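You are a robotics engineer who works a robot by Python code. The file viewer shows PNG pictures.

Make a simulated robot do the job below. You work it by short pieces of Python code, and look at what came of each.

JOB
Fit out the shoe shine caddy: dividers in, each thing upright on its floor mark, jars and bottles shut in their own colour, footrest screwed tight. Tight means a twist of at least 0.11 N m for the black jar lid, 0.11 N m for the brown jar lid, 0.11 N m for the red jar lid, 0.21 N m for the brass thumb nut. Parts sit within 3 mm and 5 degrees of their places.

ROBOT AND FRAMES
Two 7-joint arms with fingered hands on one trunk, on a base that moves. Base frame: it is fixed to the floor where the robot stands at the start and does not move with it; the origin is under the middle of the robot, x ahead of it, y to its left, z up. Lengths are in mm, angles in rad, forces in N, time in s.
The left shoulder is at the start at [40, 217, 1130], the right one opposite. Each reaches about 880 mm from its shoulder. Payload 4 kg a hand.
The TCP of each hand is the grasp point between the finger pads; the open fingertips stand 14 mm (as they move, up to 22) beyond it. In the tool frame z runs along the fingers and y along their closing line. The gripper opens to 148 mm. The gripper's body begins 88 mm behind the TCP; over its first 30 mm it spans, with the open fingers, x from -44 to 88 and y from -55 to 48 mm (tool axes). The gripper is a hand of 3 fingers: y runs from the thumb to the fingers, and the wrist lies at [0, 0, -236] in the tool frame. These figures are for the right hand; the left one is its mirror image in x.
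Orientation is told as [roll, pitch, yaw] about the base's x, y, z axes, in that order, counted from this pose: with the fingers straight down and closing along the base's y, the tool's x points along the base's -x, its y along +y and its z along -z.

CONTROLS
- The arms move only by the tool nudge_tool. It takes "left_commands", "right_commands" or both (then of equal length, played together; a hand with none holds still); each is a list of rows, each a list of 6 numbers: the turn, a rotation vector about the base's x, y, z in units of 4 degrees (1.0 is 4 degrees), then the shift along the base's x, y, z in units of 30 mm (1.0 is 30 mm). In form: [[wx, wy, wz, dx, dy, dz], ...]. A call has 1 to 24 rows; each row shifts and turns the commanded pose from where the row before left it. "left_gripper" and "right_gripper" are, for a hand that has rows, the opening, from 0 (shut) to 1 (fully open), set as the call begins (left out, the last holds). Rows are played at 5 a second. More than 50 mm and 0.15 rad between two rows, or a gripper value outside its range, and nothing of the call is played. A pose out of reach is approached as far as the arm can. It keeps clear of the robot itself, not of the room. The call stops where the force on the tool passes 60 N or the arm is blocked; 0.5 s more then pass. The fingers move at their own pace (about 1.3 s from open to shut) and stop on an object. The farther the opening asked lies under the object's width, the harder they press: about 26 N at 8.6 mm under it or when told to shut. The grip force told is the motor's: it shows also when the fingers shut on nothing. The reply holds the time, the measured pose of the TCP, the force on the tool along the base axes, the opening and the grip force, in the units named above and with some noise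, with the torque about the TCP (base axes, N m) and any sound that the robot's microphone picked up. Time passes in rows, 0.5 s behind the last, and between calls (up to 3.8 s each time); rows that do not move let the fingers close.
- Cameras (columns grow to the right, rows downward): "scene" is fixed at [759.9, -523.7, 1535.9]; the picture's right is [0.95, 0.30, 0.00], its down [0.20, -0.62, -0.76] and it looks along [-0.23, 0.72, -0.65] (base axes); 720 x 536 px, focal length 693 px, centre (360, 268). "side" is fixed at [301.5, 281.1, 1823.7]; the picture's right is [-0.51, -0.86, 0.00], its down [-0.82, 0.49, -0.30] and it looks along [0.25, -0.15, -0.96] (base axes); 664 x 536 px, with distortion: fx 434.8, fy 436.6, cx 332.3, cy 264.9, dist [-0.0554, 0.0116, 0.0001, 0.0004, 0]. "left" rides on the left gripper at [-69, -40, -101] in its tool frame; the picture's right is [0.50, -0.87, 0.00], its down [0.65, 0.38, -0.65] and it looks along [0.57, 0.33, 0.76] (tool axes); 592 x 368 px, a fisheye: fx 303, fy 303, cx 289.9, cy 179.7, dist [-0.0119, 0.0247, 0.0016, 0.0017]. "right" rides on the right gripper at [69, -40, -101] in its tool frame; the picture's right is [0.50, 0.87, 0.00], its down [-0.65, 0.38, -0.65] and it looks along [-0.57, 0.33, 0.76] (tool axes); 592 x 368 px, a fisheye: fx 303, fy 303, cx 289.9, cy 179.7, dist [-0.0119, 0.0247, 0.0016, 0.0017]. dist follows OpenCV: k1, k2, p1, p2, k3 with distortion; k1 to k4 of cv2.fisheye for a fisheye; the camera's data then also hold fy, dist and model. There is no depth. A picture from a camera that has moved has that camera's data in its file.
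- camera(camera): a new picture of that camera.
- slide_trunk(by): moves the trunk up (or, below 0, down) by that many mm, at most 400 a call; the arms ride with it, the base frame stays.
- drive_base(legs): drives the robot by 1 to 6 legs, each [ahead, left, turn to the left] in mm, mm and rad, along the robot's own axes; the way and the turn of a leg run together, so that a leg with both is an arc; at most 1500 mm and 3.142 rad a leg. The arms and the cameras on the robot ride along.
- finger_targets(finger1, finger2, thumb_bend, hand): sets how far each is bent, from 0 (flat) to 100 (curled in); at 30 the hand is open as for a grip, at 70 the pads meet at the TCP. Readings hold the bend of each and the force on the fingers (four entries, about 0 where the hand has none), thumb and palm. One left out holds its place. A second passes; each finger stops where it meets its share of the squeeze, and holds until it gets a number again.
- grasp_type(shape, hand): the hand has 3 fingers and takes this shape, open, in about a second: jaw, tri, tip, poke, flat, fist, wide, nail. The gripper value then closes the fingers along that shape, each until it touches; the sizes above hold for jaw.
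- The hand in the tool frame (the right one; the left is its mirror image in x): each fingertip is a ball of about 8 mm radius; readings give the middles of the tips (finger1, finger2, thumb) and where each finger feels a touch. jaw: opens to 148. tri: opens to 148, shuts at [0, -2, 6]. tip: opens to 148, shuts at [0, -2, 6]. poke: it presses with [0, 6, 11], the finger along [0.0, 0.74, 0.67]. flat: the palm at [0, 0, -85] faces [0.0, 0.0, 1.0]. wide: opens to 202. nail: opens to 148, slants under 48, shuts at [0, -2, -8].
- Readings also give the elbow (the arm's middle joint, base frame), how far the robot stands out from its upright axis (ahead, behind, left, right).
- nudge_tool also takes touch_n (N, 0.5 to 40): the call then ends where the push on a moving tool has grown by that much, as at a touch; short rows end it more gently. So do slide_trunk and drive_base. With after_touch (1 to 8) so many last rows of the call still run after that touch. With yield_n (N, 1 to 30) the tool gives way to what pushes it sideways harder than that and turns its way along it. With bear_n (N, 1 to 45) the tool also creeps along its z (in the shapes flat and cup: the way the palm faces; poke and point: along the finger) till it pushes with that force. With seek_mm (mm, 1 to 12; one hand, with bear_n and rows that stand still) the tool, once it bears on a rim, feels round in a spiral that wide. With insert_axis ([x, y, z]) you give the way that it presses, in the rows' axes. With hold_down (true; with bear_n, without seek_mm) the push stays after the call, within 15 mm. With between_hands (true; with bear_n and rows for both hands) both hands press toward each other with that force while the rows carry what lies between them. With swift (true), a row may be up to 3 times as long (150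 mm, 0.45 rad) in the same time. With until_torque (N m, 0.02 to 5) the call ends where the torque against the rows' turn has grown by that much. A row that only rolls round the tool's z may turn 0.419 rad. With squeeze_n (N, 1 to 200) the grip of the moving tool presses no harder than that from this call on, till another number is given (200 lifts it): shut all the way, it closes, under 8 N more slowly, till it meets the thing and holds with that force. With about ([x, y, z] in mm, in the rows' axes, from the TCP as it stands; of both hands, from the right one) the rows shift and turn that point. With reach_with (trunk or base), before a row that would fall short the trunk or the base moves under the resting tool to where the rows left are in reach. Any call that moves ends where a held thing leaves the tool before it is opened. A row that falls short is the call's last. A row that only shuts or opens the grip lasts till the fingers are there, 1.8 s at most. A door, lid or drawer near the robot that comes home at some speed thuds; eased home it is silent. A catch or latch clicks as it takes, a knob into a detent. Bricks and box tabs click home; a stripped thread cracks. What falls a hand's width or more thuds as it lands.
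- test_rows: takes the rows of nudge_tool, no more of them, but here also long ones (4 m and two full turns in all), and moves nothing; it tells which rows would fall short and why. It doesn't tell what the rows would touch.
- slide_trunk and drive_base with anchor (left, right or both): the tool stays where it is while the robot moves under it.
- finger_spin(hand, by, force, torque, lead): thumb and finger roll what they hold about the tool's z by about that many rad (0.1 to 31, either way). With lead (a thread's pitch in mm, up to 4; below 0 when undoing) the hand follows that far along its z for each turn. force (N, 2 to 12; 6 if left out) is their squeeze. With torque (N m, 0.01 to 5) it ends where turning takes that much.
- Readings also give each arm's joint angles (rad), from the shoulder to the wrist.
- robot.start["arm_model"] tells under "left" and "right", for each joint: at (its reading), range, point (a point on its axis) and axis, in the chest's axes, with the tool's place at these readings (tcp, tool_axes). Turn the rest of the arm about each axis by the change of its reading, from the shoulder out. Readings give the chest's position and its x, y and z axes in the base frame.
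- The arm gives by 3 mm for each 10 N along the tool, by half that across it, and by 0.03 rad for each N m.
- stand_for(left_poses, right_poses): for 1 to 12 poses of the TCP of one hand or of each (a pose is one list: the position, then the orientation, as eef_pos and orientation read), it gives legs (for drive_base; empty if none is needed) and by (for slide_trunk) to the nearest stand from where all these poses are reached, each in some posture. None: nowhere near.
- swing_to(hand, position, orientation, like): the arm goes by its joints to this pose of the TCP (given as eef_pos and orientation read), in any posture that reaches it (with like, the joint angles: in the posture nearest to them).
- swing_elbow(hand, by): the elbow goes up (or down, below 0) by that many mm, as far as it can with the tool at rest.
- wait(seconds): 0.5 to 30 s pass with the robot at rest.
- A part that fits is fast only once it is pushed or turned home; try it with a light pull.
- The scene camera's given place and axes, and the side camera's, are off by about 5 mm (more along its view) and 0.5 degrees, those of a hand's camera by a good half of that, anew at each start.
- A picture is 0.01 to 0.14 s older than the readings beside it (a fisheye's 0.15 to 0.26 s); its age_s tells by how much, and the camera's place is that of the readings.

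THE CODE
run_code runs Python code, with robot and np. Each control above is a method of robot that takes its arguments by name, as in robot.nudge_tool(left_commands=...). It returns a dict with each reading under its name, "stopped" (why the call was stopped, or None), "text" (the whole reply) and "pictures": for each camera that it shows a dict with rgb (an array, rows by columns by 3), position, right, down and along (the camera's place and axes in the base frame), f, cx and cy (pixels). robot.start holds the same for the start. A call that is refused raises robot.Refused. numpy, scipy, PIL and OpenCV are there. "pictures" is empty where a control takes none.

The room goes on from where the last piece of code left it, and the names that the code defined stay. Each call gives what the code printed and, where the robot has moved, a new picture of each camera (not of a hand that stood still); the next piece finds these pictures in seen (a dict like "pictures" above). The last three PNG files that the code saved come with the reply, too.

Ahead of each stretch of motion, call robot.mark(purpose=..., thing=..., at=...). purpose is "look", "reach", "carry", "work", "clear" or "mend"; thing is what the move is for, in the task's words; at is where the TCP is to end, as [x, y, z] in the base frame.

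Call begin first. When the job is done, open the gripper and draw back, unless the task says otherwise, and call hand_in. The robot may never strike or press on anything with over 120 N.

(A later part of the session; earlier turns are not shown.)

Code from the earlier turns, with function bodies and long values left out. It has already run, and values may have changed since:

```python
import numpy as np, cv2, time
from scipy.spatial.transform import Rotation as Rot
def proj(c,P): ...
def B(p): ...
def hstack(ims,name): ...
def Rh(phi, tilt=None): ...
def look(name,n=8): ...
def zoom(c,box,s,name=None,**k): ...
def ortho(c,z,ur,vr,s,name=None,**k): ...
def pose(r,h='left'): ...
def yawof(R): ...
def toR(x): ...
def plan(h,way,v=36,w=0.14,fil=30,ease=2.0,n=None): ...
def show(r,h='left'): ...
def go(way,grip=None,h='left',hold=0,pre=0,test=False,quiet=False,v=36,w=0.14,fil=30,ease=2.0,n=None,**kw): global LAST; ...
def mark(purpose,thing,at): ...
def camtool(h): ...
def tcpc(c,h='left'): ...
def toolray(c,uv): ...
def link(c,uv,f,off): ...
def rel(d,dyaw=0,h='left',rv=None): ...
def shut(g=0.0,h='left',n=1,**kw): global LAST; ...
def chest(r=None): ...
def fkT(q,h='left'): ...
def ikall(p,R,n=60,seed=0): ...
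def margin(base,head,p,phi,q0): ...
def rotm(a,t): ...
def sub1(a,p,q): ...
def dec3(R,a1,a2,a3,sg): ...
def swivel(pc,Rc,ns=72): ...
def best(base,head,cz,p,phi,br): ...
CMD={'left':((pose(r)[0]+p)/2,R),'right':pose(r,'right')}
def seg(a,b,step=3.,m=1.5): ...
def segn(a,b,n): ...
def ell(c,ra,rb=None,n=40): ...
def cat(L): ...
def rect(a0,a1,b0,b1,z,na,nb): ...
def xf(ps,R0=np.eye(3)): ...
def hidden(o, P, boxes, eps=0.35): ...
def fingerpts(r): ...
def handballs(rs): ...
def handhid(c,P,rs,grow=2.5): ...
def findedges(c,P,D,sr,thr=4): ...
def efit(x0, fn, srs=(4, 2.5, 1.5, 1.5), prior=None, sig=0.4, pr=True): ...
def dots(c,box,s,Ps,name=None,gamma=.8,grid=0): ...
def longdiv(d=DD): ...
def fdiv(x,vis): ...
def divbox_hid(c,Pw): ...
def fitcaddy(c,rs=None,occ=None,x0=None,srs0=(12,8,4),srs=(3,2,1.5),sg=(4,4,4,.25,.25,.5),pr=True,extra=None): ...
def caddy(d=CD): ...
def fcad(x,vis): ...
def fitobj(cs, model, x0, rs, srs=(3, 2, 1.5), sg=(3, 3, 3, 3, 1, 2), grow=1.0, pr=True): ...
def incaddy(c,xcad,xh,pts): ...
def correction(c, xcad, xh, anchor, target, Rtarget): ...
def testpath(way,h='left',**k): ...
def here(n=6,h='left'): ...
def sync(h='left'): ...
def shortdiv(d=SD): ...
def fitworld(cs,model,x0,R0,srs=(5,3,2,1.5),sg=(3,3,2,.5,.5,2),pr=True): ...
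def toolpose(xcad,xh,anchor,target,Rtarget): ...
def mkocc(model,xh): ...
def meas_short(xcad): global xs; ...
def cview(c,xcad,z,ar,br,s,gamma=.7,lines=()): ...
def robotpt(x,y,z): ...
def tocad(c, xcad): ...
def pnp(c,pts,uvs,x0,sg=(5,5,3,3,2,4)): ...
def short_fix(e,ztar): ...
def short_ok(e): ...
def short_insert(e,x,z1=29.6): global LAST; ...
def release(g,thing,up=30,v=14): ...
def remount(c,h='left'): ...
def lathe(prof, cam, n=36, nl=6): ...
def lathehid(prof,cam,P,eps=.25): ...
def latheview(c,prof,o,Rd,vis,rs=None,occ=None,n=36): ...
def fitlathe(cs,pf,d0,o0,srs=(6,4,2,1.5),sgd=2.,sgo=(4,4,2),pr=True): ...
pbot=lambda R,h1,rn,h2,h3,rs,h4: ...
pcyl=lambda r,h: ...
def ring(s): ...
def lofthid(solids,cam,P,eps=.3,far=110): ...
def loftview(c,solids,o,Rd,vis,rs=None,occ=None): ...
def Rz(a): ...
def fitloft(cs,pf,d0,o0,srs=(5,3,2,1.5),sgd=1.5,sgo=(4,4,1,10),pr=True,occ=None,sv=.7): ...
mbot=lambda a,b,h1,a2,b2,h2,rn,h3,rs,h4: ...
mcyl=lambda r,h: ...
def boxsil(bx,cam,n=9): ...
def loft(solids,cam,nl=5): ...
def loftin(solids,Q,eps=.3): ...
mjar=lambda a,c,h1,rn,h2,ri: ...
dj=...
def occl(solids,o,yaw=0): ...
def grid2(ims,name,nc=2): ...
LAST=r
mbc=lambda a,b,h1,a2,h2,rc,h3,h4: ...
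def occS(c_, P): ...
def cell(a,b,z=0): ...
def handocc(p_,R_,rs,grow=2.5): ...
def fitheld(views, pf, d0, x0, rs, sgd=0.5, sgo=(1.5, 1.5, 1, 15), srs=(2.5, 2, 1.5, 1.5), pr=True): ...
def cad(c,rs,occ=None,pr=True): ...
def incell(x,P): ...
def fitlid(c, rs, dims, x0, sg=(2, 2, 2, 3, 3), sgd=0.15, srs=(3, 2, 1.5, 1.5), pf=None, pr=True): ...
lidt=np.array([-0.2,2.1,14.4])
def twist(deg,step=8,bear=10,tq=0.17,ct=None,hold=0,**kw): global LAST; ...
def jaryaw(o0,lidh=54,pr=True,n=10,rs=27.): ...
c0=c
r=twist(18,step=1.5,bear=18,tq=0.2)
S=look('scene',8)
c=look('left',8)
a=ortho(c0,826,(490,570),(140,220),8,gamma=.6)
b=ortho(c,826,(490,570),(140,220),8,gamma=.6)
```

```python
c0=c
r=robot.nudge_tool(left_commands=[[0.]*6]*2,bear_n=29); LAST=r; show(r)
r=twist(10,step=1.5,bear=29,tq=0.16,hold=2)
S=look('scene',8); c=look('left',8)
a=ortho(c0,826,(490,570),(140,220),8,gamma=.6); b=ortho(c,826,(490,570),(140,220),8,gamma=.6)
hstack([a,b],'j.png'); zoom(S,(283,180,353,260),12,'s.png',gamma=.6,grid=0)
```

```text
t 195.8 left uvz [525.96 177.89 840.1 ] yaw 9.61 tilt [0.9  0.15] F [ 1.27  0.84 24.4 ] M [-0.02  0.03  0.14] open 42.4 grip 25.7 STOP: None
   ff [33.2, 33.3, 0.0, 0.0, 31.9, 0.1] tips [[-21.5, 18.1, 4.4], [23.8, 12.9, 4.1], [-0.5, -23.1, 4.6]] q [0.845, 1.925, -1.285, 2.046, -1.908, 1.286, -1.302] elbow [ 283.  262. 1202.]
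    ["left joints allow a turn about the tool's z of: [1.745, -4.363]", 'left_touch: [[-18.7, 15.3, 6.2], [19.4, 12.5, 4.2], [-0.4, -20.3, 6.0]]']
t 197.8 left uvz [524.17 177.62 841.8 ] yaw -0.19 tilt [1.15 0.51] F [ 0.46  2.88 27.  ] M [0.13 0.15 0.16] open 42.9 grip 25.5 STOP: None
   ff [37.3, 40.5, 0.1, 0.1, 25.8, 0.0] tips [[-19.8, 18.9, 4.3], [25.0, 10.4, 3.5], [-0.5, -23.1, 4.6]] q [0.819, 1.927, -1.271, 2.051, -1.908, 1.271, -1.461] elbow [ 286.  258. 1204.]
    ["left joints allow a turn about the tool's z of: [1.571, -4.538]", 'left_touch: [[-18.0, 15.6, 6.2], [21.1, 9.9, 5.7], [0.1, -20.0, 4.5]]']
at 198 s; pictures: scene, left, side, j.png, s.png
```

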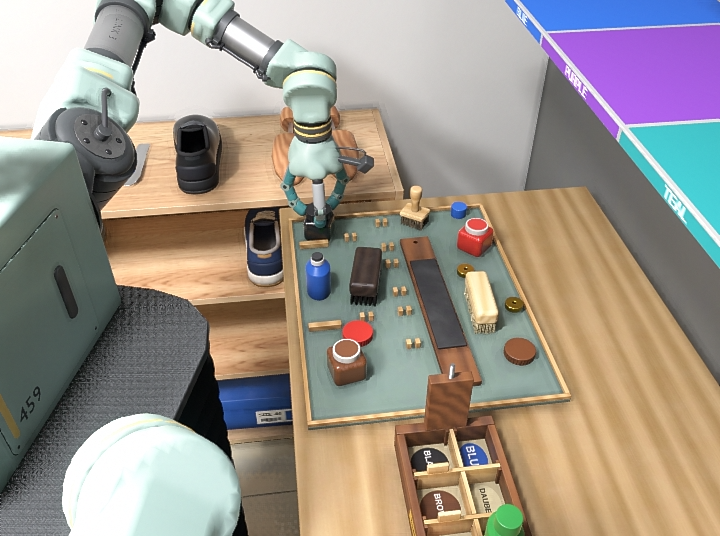

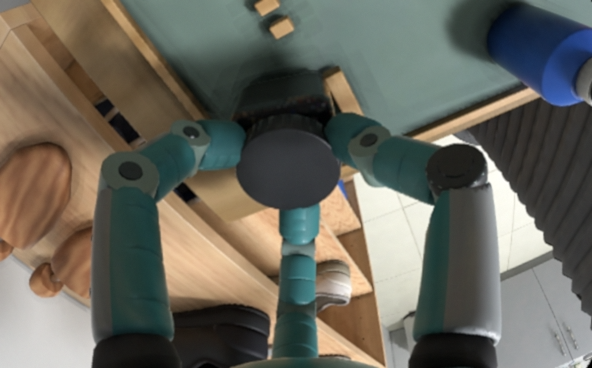

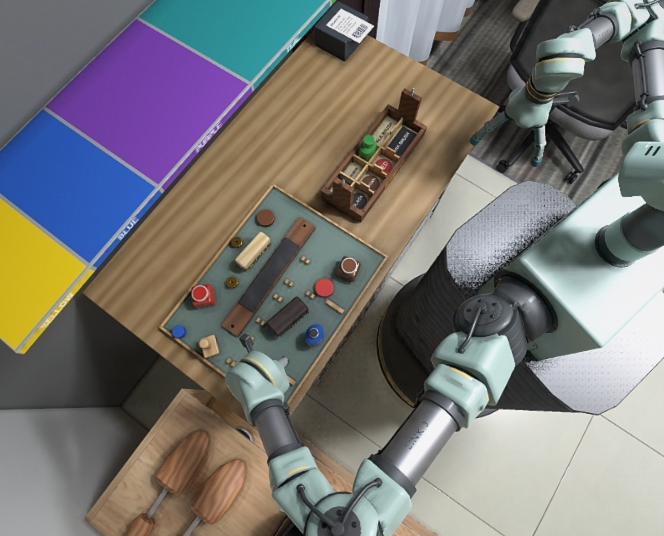

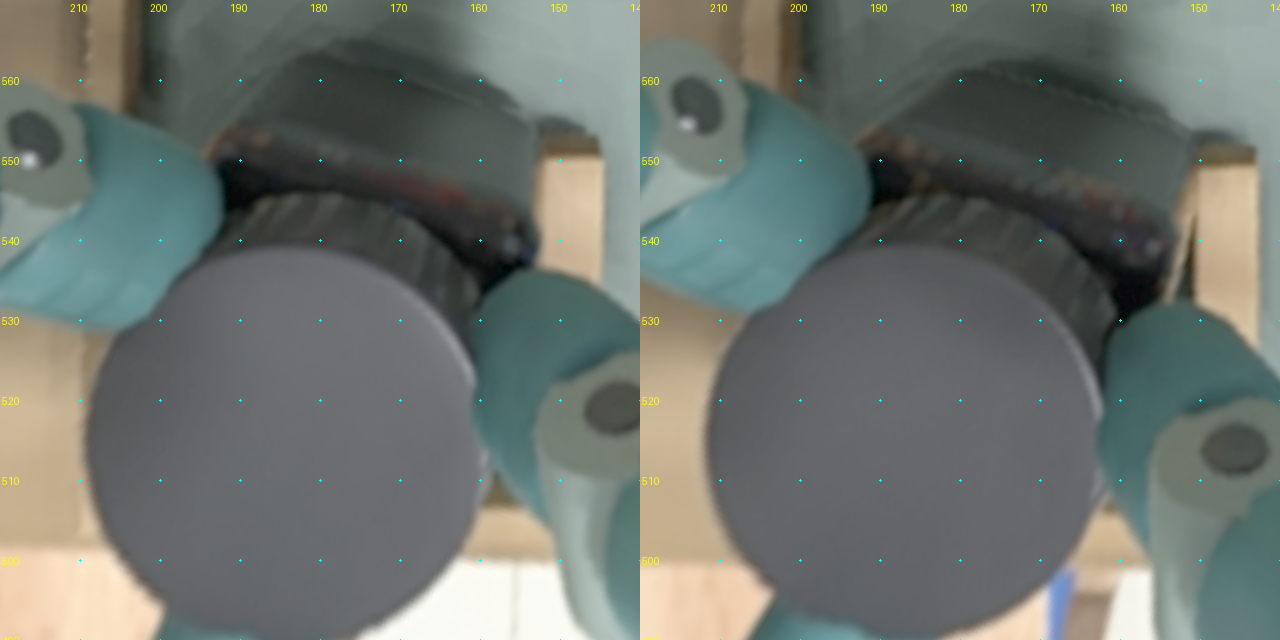

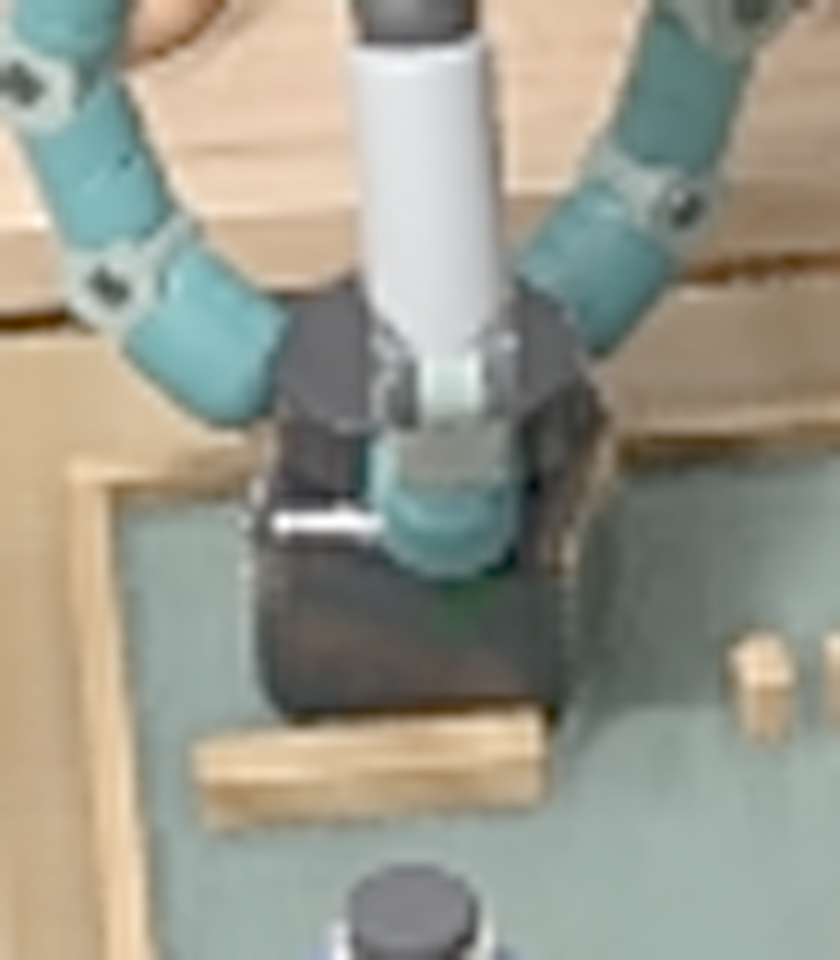

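```python
mark('mend','black jar lid',[524,179,845])
go([rel((0,0,8.0),1.0)],n=2,ease=0,hold=1)
r=shut(0.37,n=1)
c,p,R=here(4)
CMD['left']=((p+pose(r)[0])/2,Rot.from_matrix(np.array([R,pose(r)[1]])).mean().as_matrix())
go([(np.r_[CMD['left'][0][:2],846.5],Rh(38))],hold=3,ease=1)
c,p,R=here(12)
xl,Pl=fitlid(c,35.0,[21.8,11.4],[0,0,827.2-p[2]],sg=(3,3,1,.3,.3)); print('lid',p+xl[:3])
S=look('scene',8)
hstack([dots(c,(220,45,360,215),5,[Pl],gamma=.6),zoom(S,(283,180,353,260),10,gamma=.6,grid=0)],'j.png')
```

```text
t 198.7 left uvz [524.17 177.62 842.3 ] yaw 0.27 tilt [0.69 0.23] F [ 0.59  1.27 10.8 ] M [0.1  0.02 0.08] open 42.7 grip 26.4 STOP: None
   ff [32.4, 32.4, 0.0, 0.0, 24.9, 0.0] tips [[-21.0, 19.2, 4.0], [25.3, 11.7, 3.1], [-0.5, -23.1, 4.6]] q [0.815, 1.93, -1.264, 2.051, -1.897, 1.276, -1.461] elbow [ 285.  258. 1209.]
    ["left joints allow a turn about the tool's z of: [1.571, -4.538]", 'left_touch: [[-18.3, 14.6, 4.8], [20.5, 11.0, 4.8], [-0.5, -20.1, 3.4]]']
t 200.8 left uvz [525.56 179.17 842.2 ] yaw 0.38 tilt [0.57 0.12] F [ 0.33 -0.48 -0.4 ] M [ 0.02 -0.02  0.04] open 55.6 grip 0.0 STOP: None
   ff [0.0, 0.0, 0.0, 0.1, 0.1, 0.1] tips [[-31.6, 18.1, 6.7], [31.0, 17.1, 5.7], [0.1, -34.9, 4.9]] q [0.815, 1.932, -1.26, 2.051, -1.894, 1.278, -1.463] elbow [ 285.  262. 1207.]
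    ["left joints allow a turn about the tool's z of: [1.571, -4.538]"]
cam tcp [523.73 180.28 841.21] yaw 0.45 tilt [0.61 0.08]
t 202.6 left uvz [524.05 178.78 840.1 ] yaw 37.68 tilt [-0.2 -0.3] F [-0.28  0.35  0.4 ] M [0.01 0.   0.03] open 55.0 grip 0.0 STOP: None
   ff [0.1, 0.0, 0.1, 0.2, 0.0, 0.0] tips [[-31.6, 18.1, 6.7], [31.2, 17.8, 6.1], [0.1, -34.9, 4.9]] q [0.845, 1.925, -1.276, 2.04, -1.895, 1.311, -0.834] elbow [ 282.  260. 1198.]
    ["left joints allow a turn about the tool's z of: [2.094, -4.014]"]
cam tcp [522.92 178.76 841.61] yaw 37.75 tilt [-0.1  -0.32]
edges [69] median px 0.25
lid off [  0.83   1.78 -12.58] tilt rv [-0.17 -0.34] dims [21.92 11.57] sd [0.47 0.08 0.58 0.23 0.23]
lid [523.75 180.54 829.03]
at 203 s; pictures: scene, left, side, j.png
```

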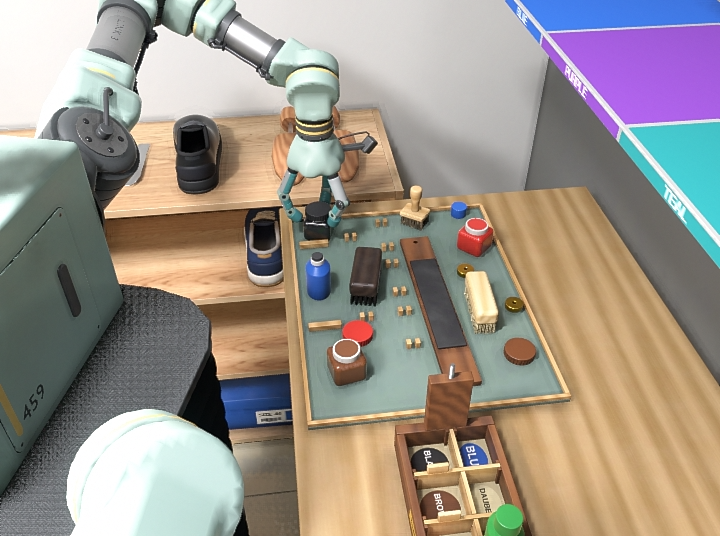

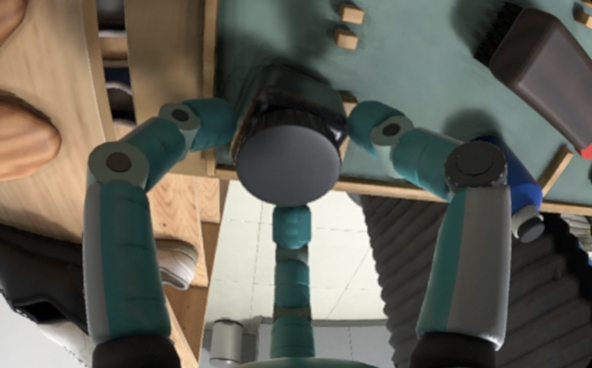

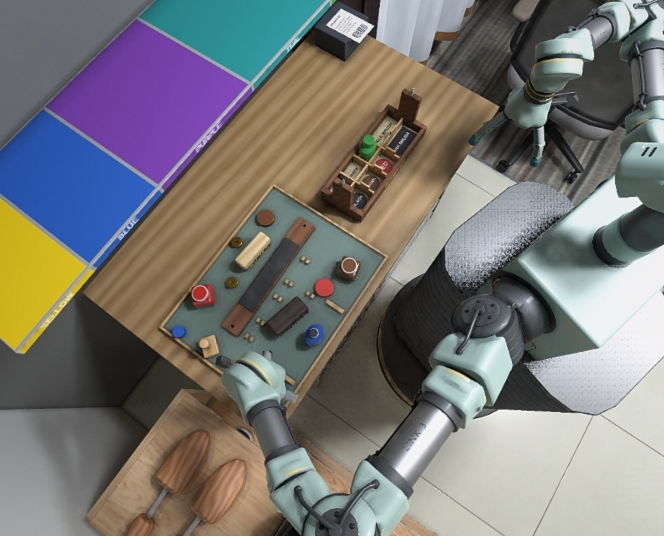

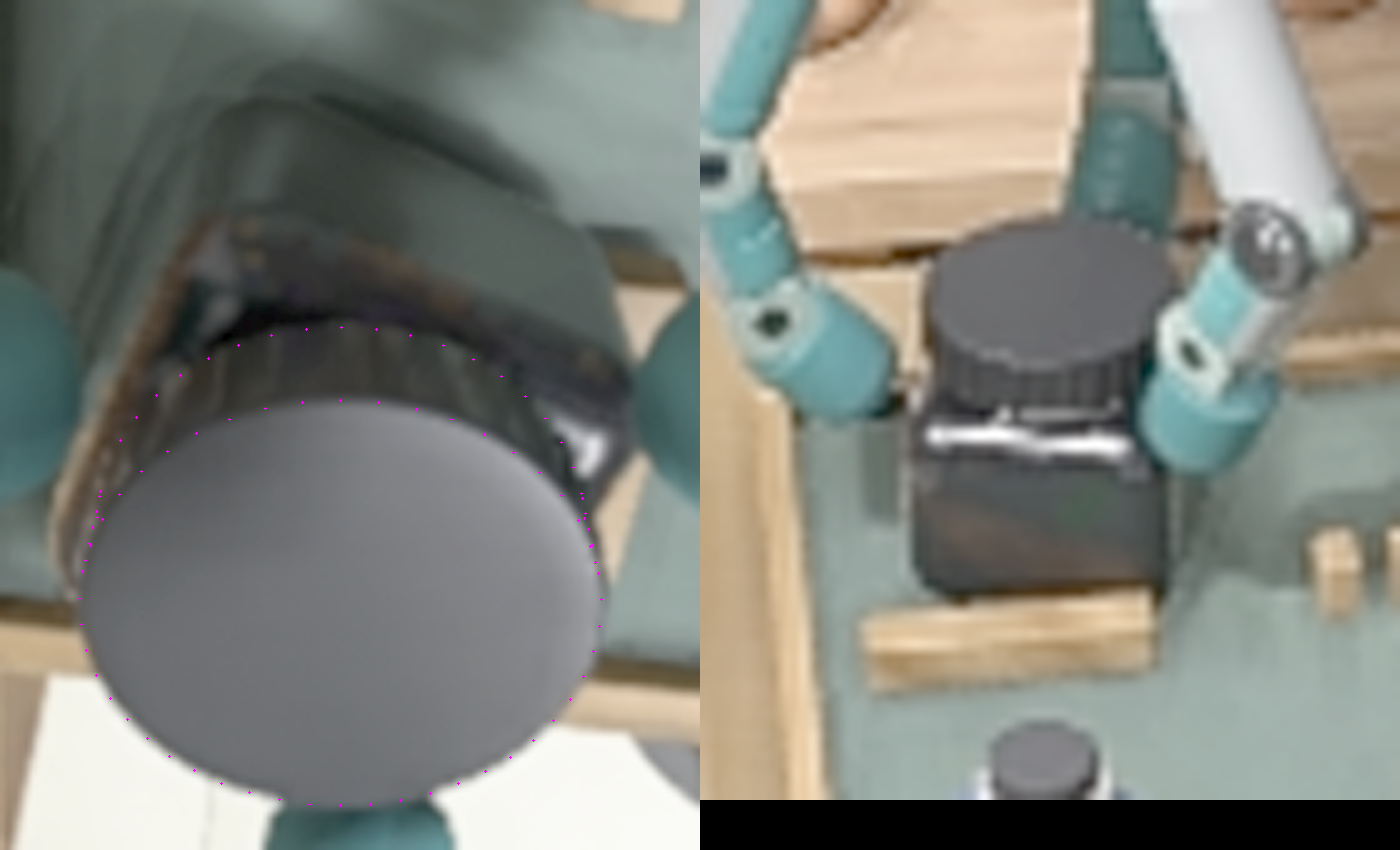

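```python
CMD['left']=((p+pose(LAST)[0])/2,R.copy())
go([(CMD['left'][0]+[1.3,0.2,5.0],Rh(38))],n=2,ease=0,hold=1,quiet=True)
r=shut(0.0,n=2)
c,p,R=here(12)
xl,Pl=fitlid(c,27.0,[21.9,11.5],[0,0,828-p[2]],sg=(3,3,2,.3,.3),sgd=0.05); print('lid',p+xl[:3],'tool',R.T@xl[:3])
S=look('scene',8)
hstack([dots(c,(220,45,360,215),5,[Pl],gamma=.6),zoom(S,(283,180,353,260),10,gamma=.6,grid=0)],'j.png')
```

```text
t 205.5 left uvz [523.93 179.94 845.2 ] yaw 38.20 tilt [-0.14  0.18] F [-0.12 -0.5   0.3 ] M [-0.03  0.04  0.  ] open 38.9 grip 25.9 STOP: None
   ff [25.0, 24.5, 0.1, 0.0, 24.0, 0.0] tips [[-24.1, 15.0, 5.2], [22.6, 13.7, 4.9], [-0.3, -23.8, 4.6]] q [0.841, 1.929, -1.257, 2.047, -1.902, 1.33, -0.826] elbow [ 285.  263. 1201.]
    ["left joints allow a turn about the tool's z of: [2.094, -4.014]", 'left_touch: [[-20.4, 13.5, 5.3], [19.5, 10.9, 4.7], [-0.4, -19.3, 4.8]]']
cam tcp [523.41 179.66 846.19] yaw 38.08 tilt [-0.16  0.21]
edges [49] median px 0.20
lid off [  0.6    2.51 -14.06] tilt rv [-0.04 -0.49] dims [21.9  11.52] sd [0.31 0.08 0.35 0.24 0.25]
lid [524.01 182.17 832.13] tool [-2.02  1.54 14.07]
at 205 s; pictures: scene, left, side, j.png
```

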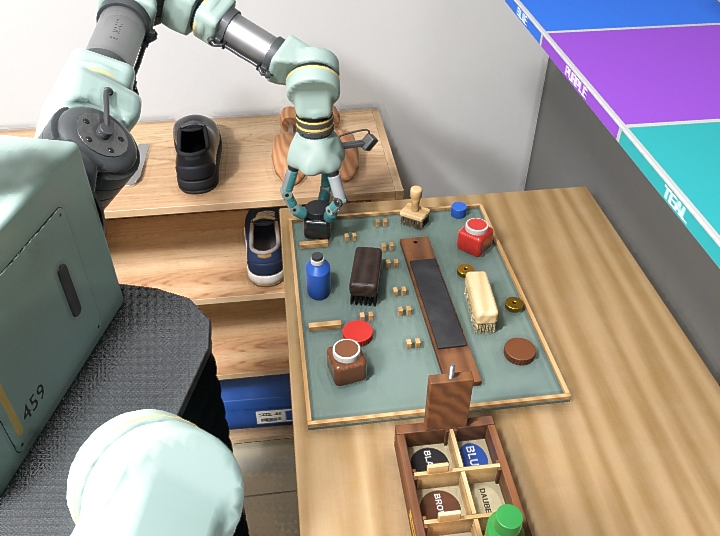

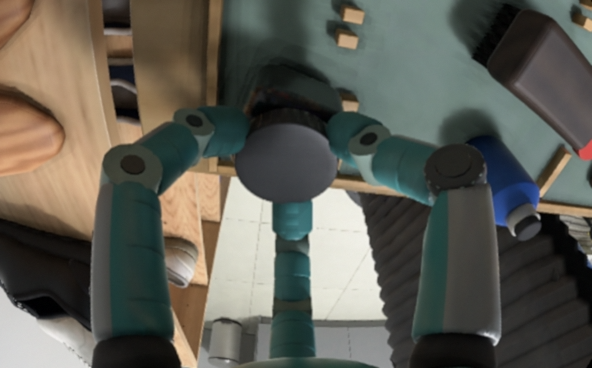

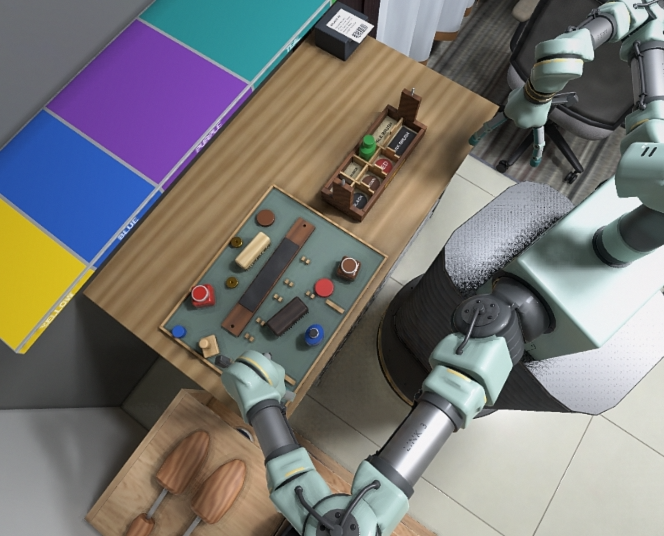

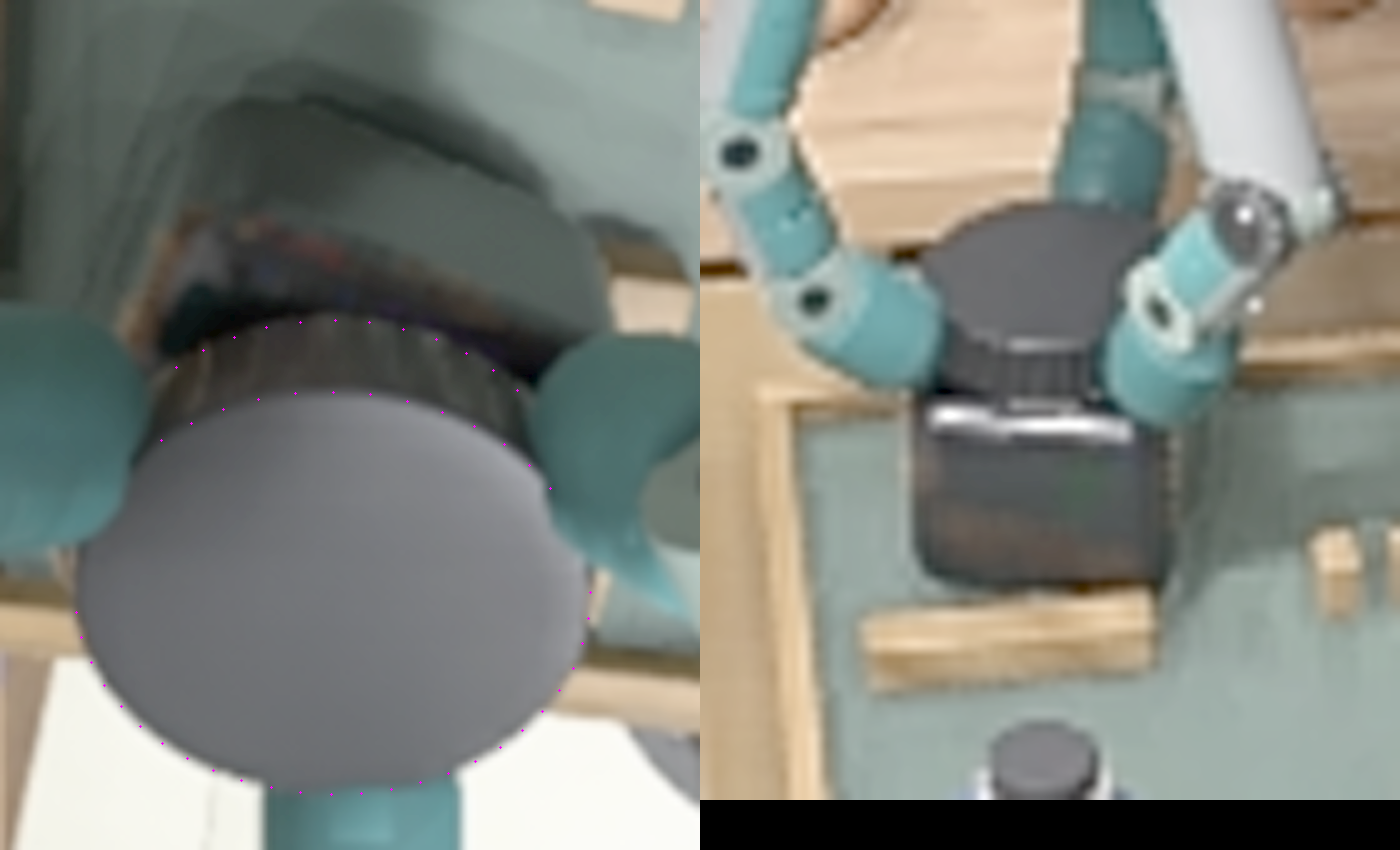

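```python
lidt=np.array([-0.8,2.1,14.2])
def rep(c0=None,o=(524,181),z=826):
    S=look('scene',6); c=look('left',8); p,R=tcpc(c)
    xl,Pl=fitlid(c,27.0,[21.9,11.5],R@lidt,sg=(2,2,2,.3,.3),sgd=0.05,pr=False); print('lid',p+xl[:3],'tool',R.T@xl[:3])
    u,v=proj(S,B(np.array([[o[0],o[1],815.]])))[0].astype(int); ur=(int(o[0])-42,int(o[0])+42); vr=(int(o[1])-42,int(o[1])+42)
    hstack(([ortho(c0,z,ur,vr,6,gamma=.6)] if c0 is not None else [])+[ortho(c,z,ur,vr,6,gamma=.6),zoom(S,(u-28,v-35,u+28,v+28),8,gamma=.6,grid=0)],'j.png'); return c
mark('work','black jar lid',[524,180,843])
r=robot.nudge_tool(left_commands=[[0,0,0,0,0,-0.1]]+[[0.]*6]*2,bear_n=7); LAST=r; show(r)
c0=rep()
r=twist(32,step=4,bear=7,tq=0.12,hold=1)
c1=rep(c0)
```

```text
t 206.2 left uvz [523.47 178.71 841.8 ] yaw 38.14 tilt [0.09 0.44] F [-0.86  0.51  8.6 ] M [ 0.05  0.03 -0.01] open 39.4 grip 26.0 STOP: None
   ff [27.5, 27.5, 0.0, 0.0, 24.8, 0.0] tips [[-25.5, 14.8, 5.2], [21.6, 14.1, 4.4], [-0.3, -23.8, 4.6]] q [0.838, 1.922, -1.267, 2.046, -1.909, 1.314, -0.813] elbow [ 285.  260. 1201.]
    ["left joints allow a turn about the tool's z of: [2.269, -3.84]", 'left_touch: [[-20.9, 13.4, 5.4], [18.8, 11.7, 5.6], [-1.4, -20.0, 4.2]]']
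lid [523.49 181.54 827.01] tool [-2.21  1.75 13.67]
t 208.8 left uvz [524.13 179.18 842.1 ] yaw 6.40 tilt [0.5  0.17] F [-2.29  1.95  3.9 ] M [ 0.02 -0.04  0.08] open 39.5 grip 25.8 STOP: None
   ff [29.9, 27.0, 0.0, 0.1, 23.1, 0.0] tips [[-25.5, 14.8, 5.2], [21.6, 14.1, 4.4], [-0.3, -23.8, 4.6]] q [0.768, 1.939, -1.232, 2.054, -1.88, 1.255, -1.349] elbow [ 287.  259. 1213.]
    ["left joints allow a turn about the tool's z of: [1.571, -4.538]", 'left_touch: [[-21.3, 13.3, 5.1], [18.8, 11.8, 5.7], [-0.6, -20.2, 4.1]]']
lid [525.73 181.2  829.69] tool [-2.55  1.6  13.18]
at 209 s; pictures: scene, left, side, j.png
```

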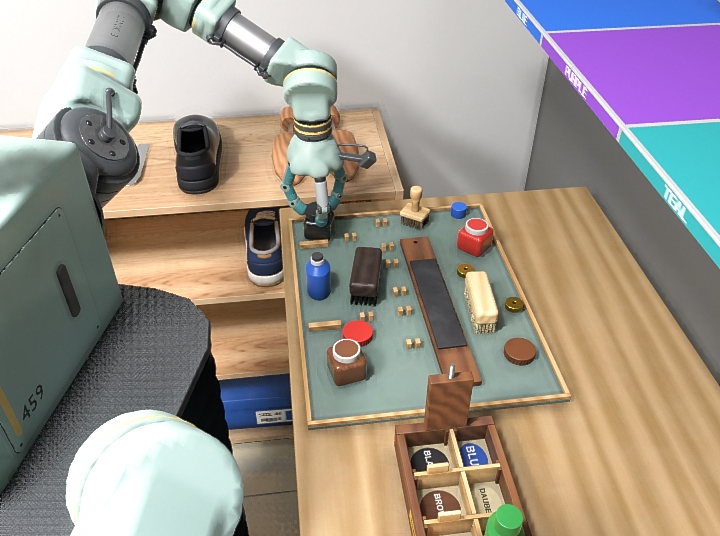

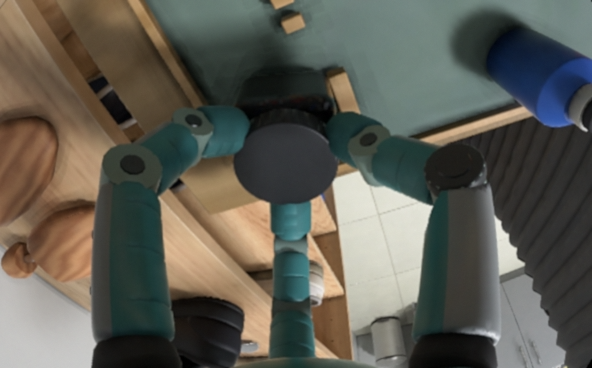

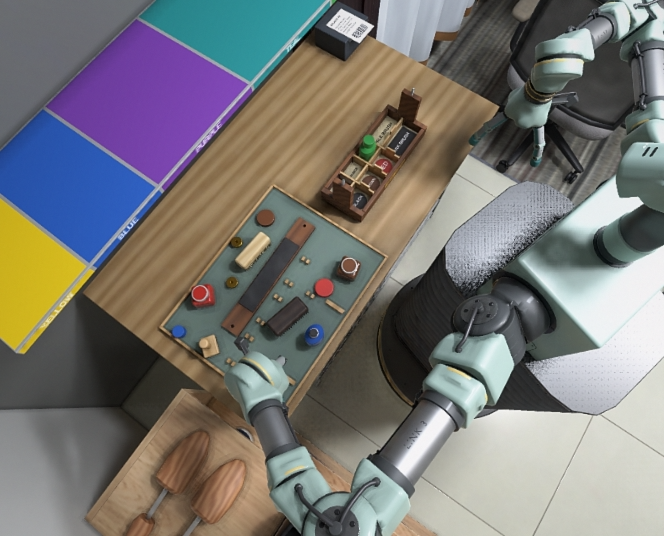

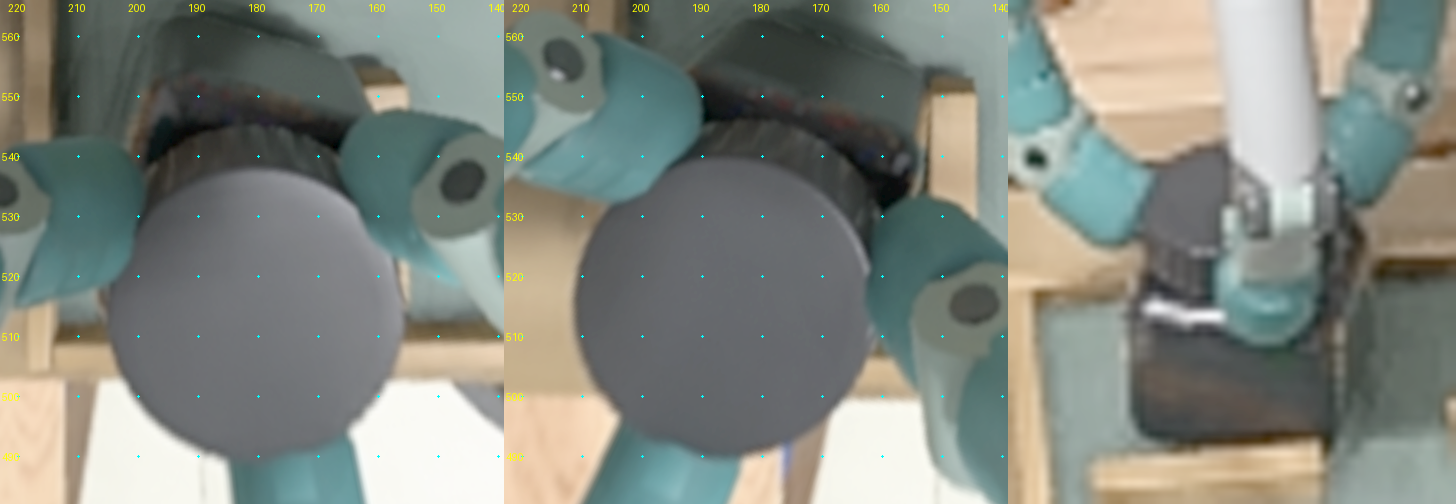

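```python
lidt=np.array([-1.5,2.0,13.8])
r=twist(36,step=3,bear=8,tq=0.11,hold=1)
c2=rep(c1)
```

```text
t 211.5 left uvz [523.08 180.   841.6 ] yaw -12.51 tilt [0.26 0.12] F [-0.85 -0.16  1.4 ] M [0.07 0.06 0.03] open 40.4 grip 26.1 STOP: stopped in row 7 (left hand): the torque grew by the amount asked; the commanded pose is now the measured one
   ff [29.4, 24.8, 0.1, 0.0, 22.7, 0.0] tips [[-25.5, 14.8, 5.2], [21.8, 14.9, 4.4], [-0.3, -23.8, 4.6]] q [0.721, 1.946, -1.204, 2.049, -1.855, 1.232, -1.681] elbow [ 289.  257. 1217.]
    ["left joints allow a turn about the tool's z of: [1.222, -4.712]", 'stopped in row 7 (left hand): the torque grew by the amount asked; the commanded pose is now the measured one', 'left_touch: [[-21.1, 13.6, 5.2], [18.0, 13.3, 5.9], [-0.5, -19.6, 4.5]]']
lid [525.03 181.86 828.92] tool [-2.89  1.74 13.09]
at 211 s; pictures: scene, left, side, j.png
```

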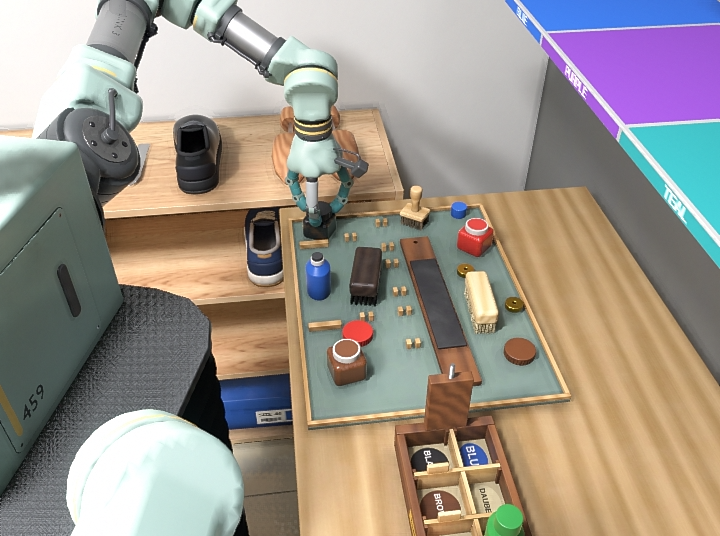

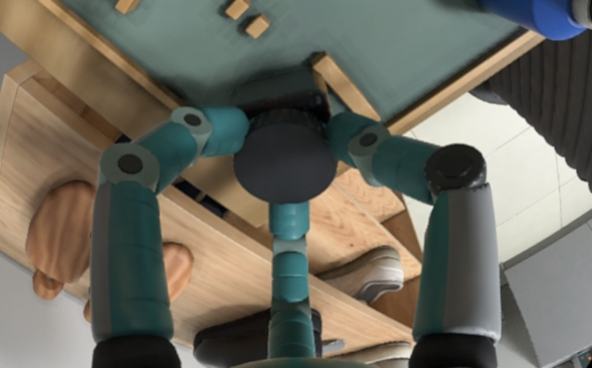

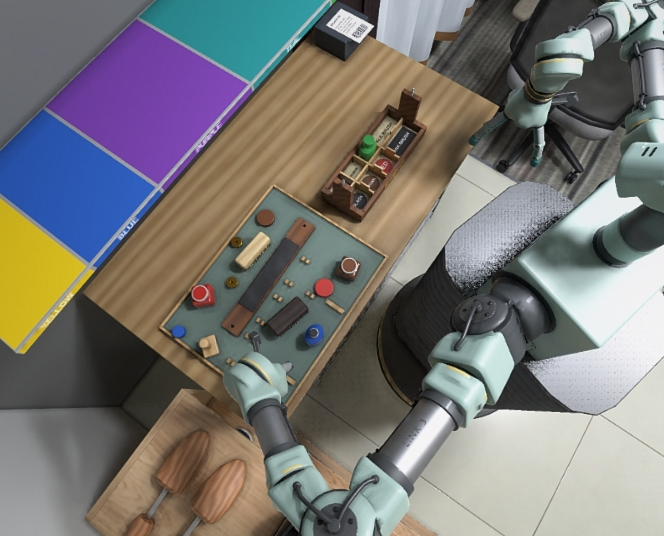

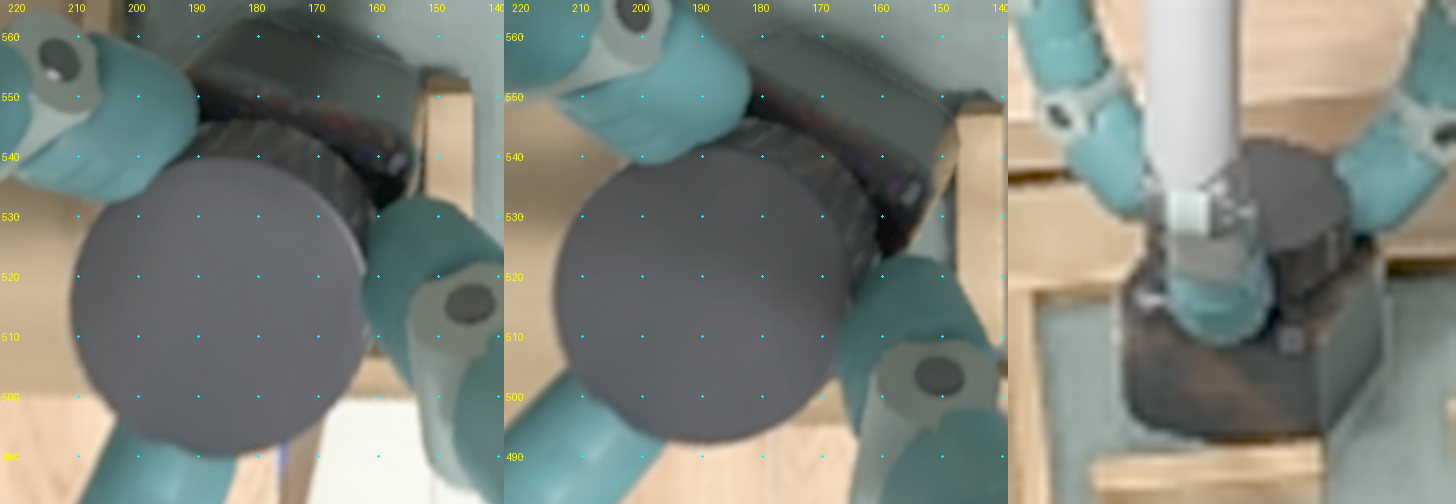

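```python
c,p,R=here(2); pm=(p+pose(LAST)[0])/2; lc=pm+R@lidt; print(lc)
CMD['left']=(pm,R.copy())
mark('reach','black jar',[lc[0],lc[1],849])
go([rel((0,0,2.5))],n=1,ease=0,grip=0.36,hold=2,quiet=True)
assert LAST['left_finger_force']<3
off=Rh(28)@np.array([-0.3,2.0,0])
go([(np.r_[lc[:2]-off[:2],pm[2]+7.2],Rh(28))],hold=3,ease=1)
c,p,R=here(12)
xl,Pl=fitlid(c,35.0,[21.9,11.5],[0,2,828.3-p[2]],sg=(3,3,1.5,.3,.3),sgd=0.05); print('lid',p+xl[:3],'tool',R.T@xl[:3])
S=look('scene',8)
ortho(c,784.2,(485,575),(135,225),9,'o.png',gamma=.55)
hstack([dots(c,(220,45,360,215),5,[Pl],gamma=.6),zoom(S,(283,180,353,260),10,gamma=.6,grid=0)],'j.png')
```

```text
cam tcp [521.82 180.74 842.  ] yaw -12.47 tilt [0.06 0.17]
[524.36 182.04 828.01]
t 214.7 left uvz [526.35 179.91 847.4 ] yaw 27.77 tilt [ 0.31 -0.22] F [-0.17 -0.36  0.  ] M [ 0.02 -0.02  0.04] open 52.3 grip 0.0 STOP: None
   ff [0.0, 0.0, 0.0, 0.0, 0.0, 0.1] tips [[-29.5, 17.0, 6.6], [28.6, 17.8, 5.7], [-0.2, -34.3, 5.7]] q [0.784, 1.943, -1.218, 2.046, -1.868, 1.29, -1.005] elbow [ 282.  258. 1212.]
    ["left joints allow a turn about the tool's z of: [1.92, -4.014]"]
cam tcp [525.75 179.18 848.69] yaw 27.68 tilt [ 0.29 -0.17]
edges [61] median px 0.17
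lid off [  1.57   3.19 -19.64] tilt rv [ 0.12 -0.45] dims [21.9  11.51] sd [0.27 0.07 0.34 0.23 0.23]
lid [527.32 182.36 829.05] tool [-2.81  2.19 19.64]
at 215 s; pictures: scene, left, side, o.png, j.png
```

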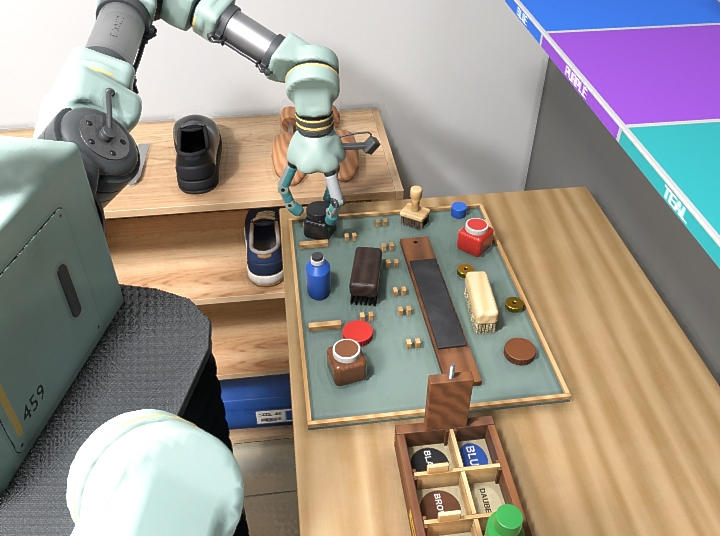

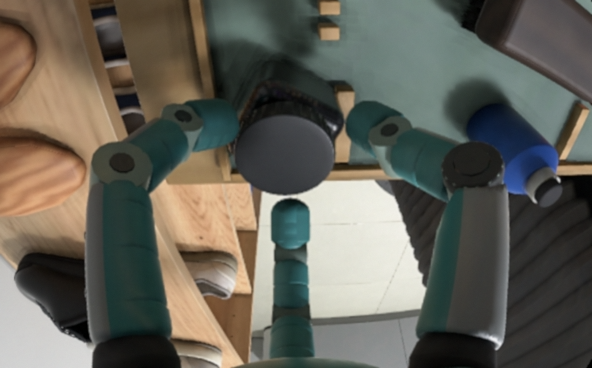

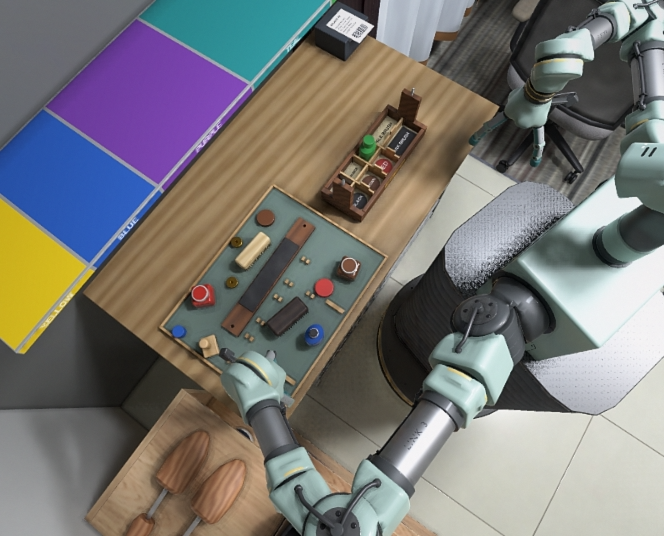

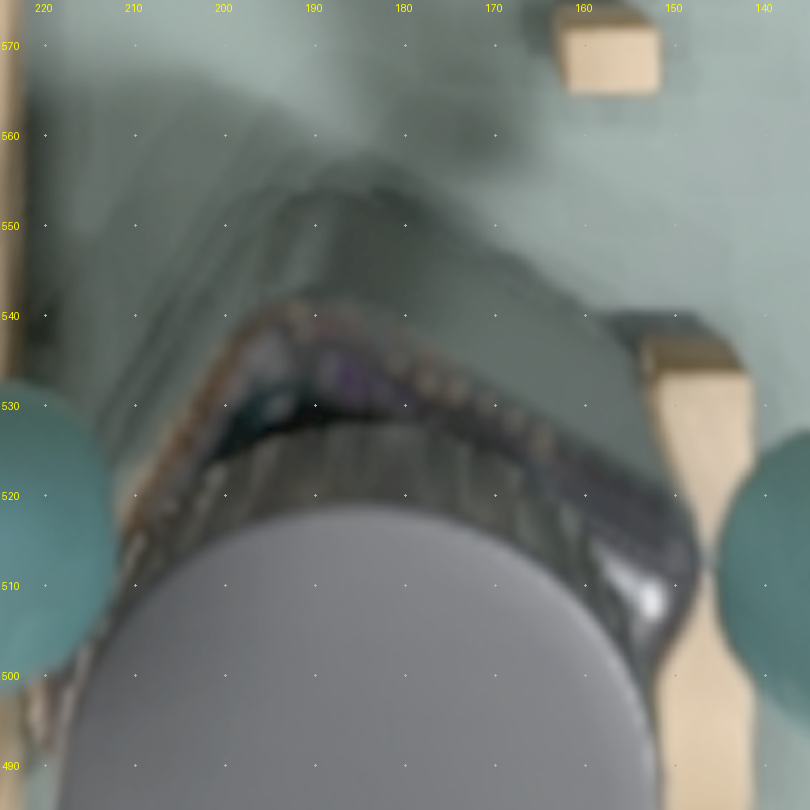

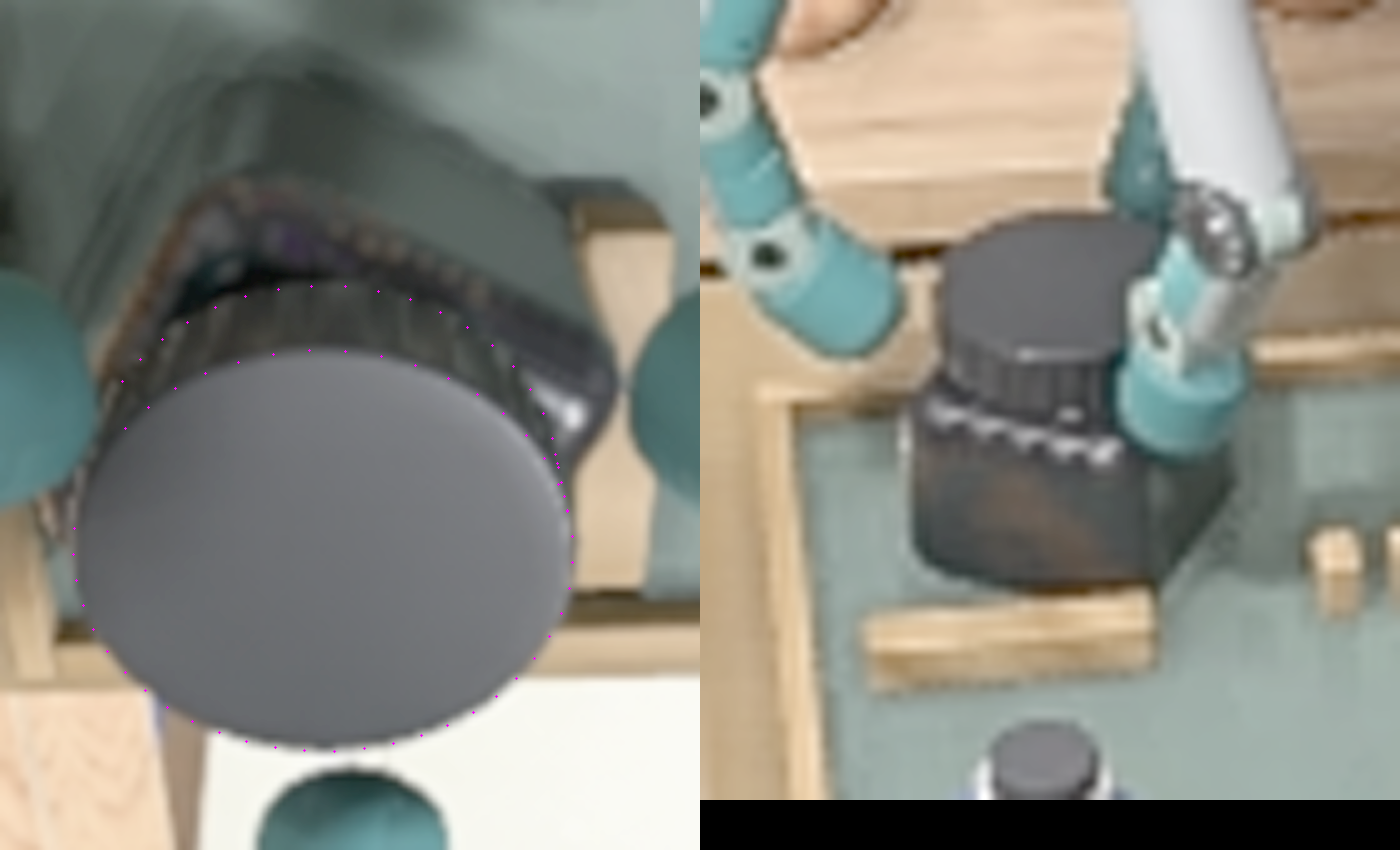

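```python
go([rel((1.6,1.1,0))],n=1,ease=0,quiet=True)
r=shut(0.0,n=2)
lidt=np.array([-1.0,2.0,16.8])
c3=rep()
mark('work','black jar lid',[527,181,845])
r=robot.nudge_tool(left_commands=[[0,0,0,0,0,-0.15]]+[[0.]*6]*3,bear_n=22); LAST=r; show(r)
c4=rep(c3)
```

```text
t 216.8 left uvz [527.96 179.82 847.6 ] yaw 27.60 tilt [ 0.36 -0.07] F [-0.45  0.21  0.7 ] M [ 0.04  0.03 -0.02] open 40.2 grip 23.7 STOP: None
   ff [16.9, 17.0, 0.0, 0.0, 15.0, 0.0] tips [[-24.8, 14.1, 5.1], [24.6, 14.2, 4.9], [0.0, -24.3, 4.9]] q [0.78, 1.939, -1.216, 2.039, -1.868, 1.29, -1.011] elbow [ 285.  259. 1208.]
    ["left joints allow a turn about the tool's z of: [1.92, -4.014]", 'left_touch: [[-19.8, 12.2, 6.3], [21.6, 11.5, 5.4], [0.3, -18.8, 4.8]]']
lid [525.85 183.7  828.43] tool [-0.98  2.47 18.63]
t 217.8 left uvz [528.25 179.25 842.9 ] yaw 27.54 tilt [0.61 0.19] F [-1.23 -0.75 18.7 ] M [ 0.05 -0.01 -0.06] open 41.1 grip 26.3 STOP: None
   ff [26.0, 25.3, 0.0, 0.0, 25.2, 0.1] tips [[-24.2, 13.2, 3.4], [25.4, 13.4, 4.3], [-0.2, -22.0, 4.3]] q [0.777, 1.929, -1.225, 2.035, -1.878, 1.271, -0.995] elbow [ 289.  259. 1207.]
    ["left joints allow a turn about the tool's z of: [2.094, -4.014]", 'left_touch: [[-20.2, 11.6, 3.7], [22.2, 12.2, 3.7], [0.2, -17.3, 4.0]]']
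lid [525.81 183.28 827.86] tool [-0.75  3.4  15.31]
at 218 s; pictures: scene, left, side, j.png
```

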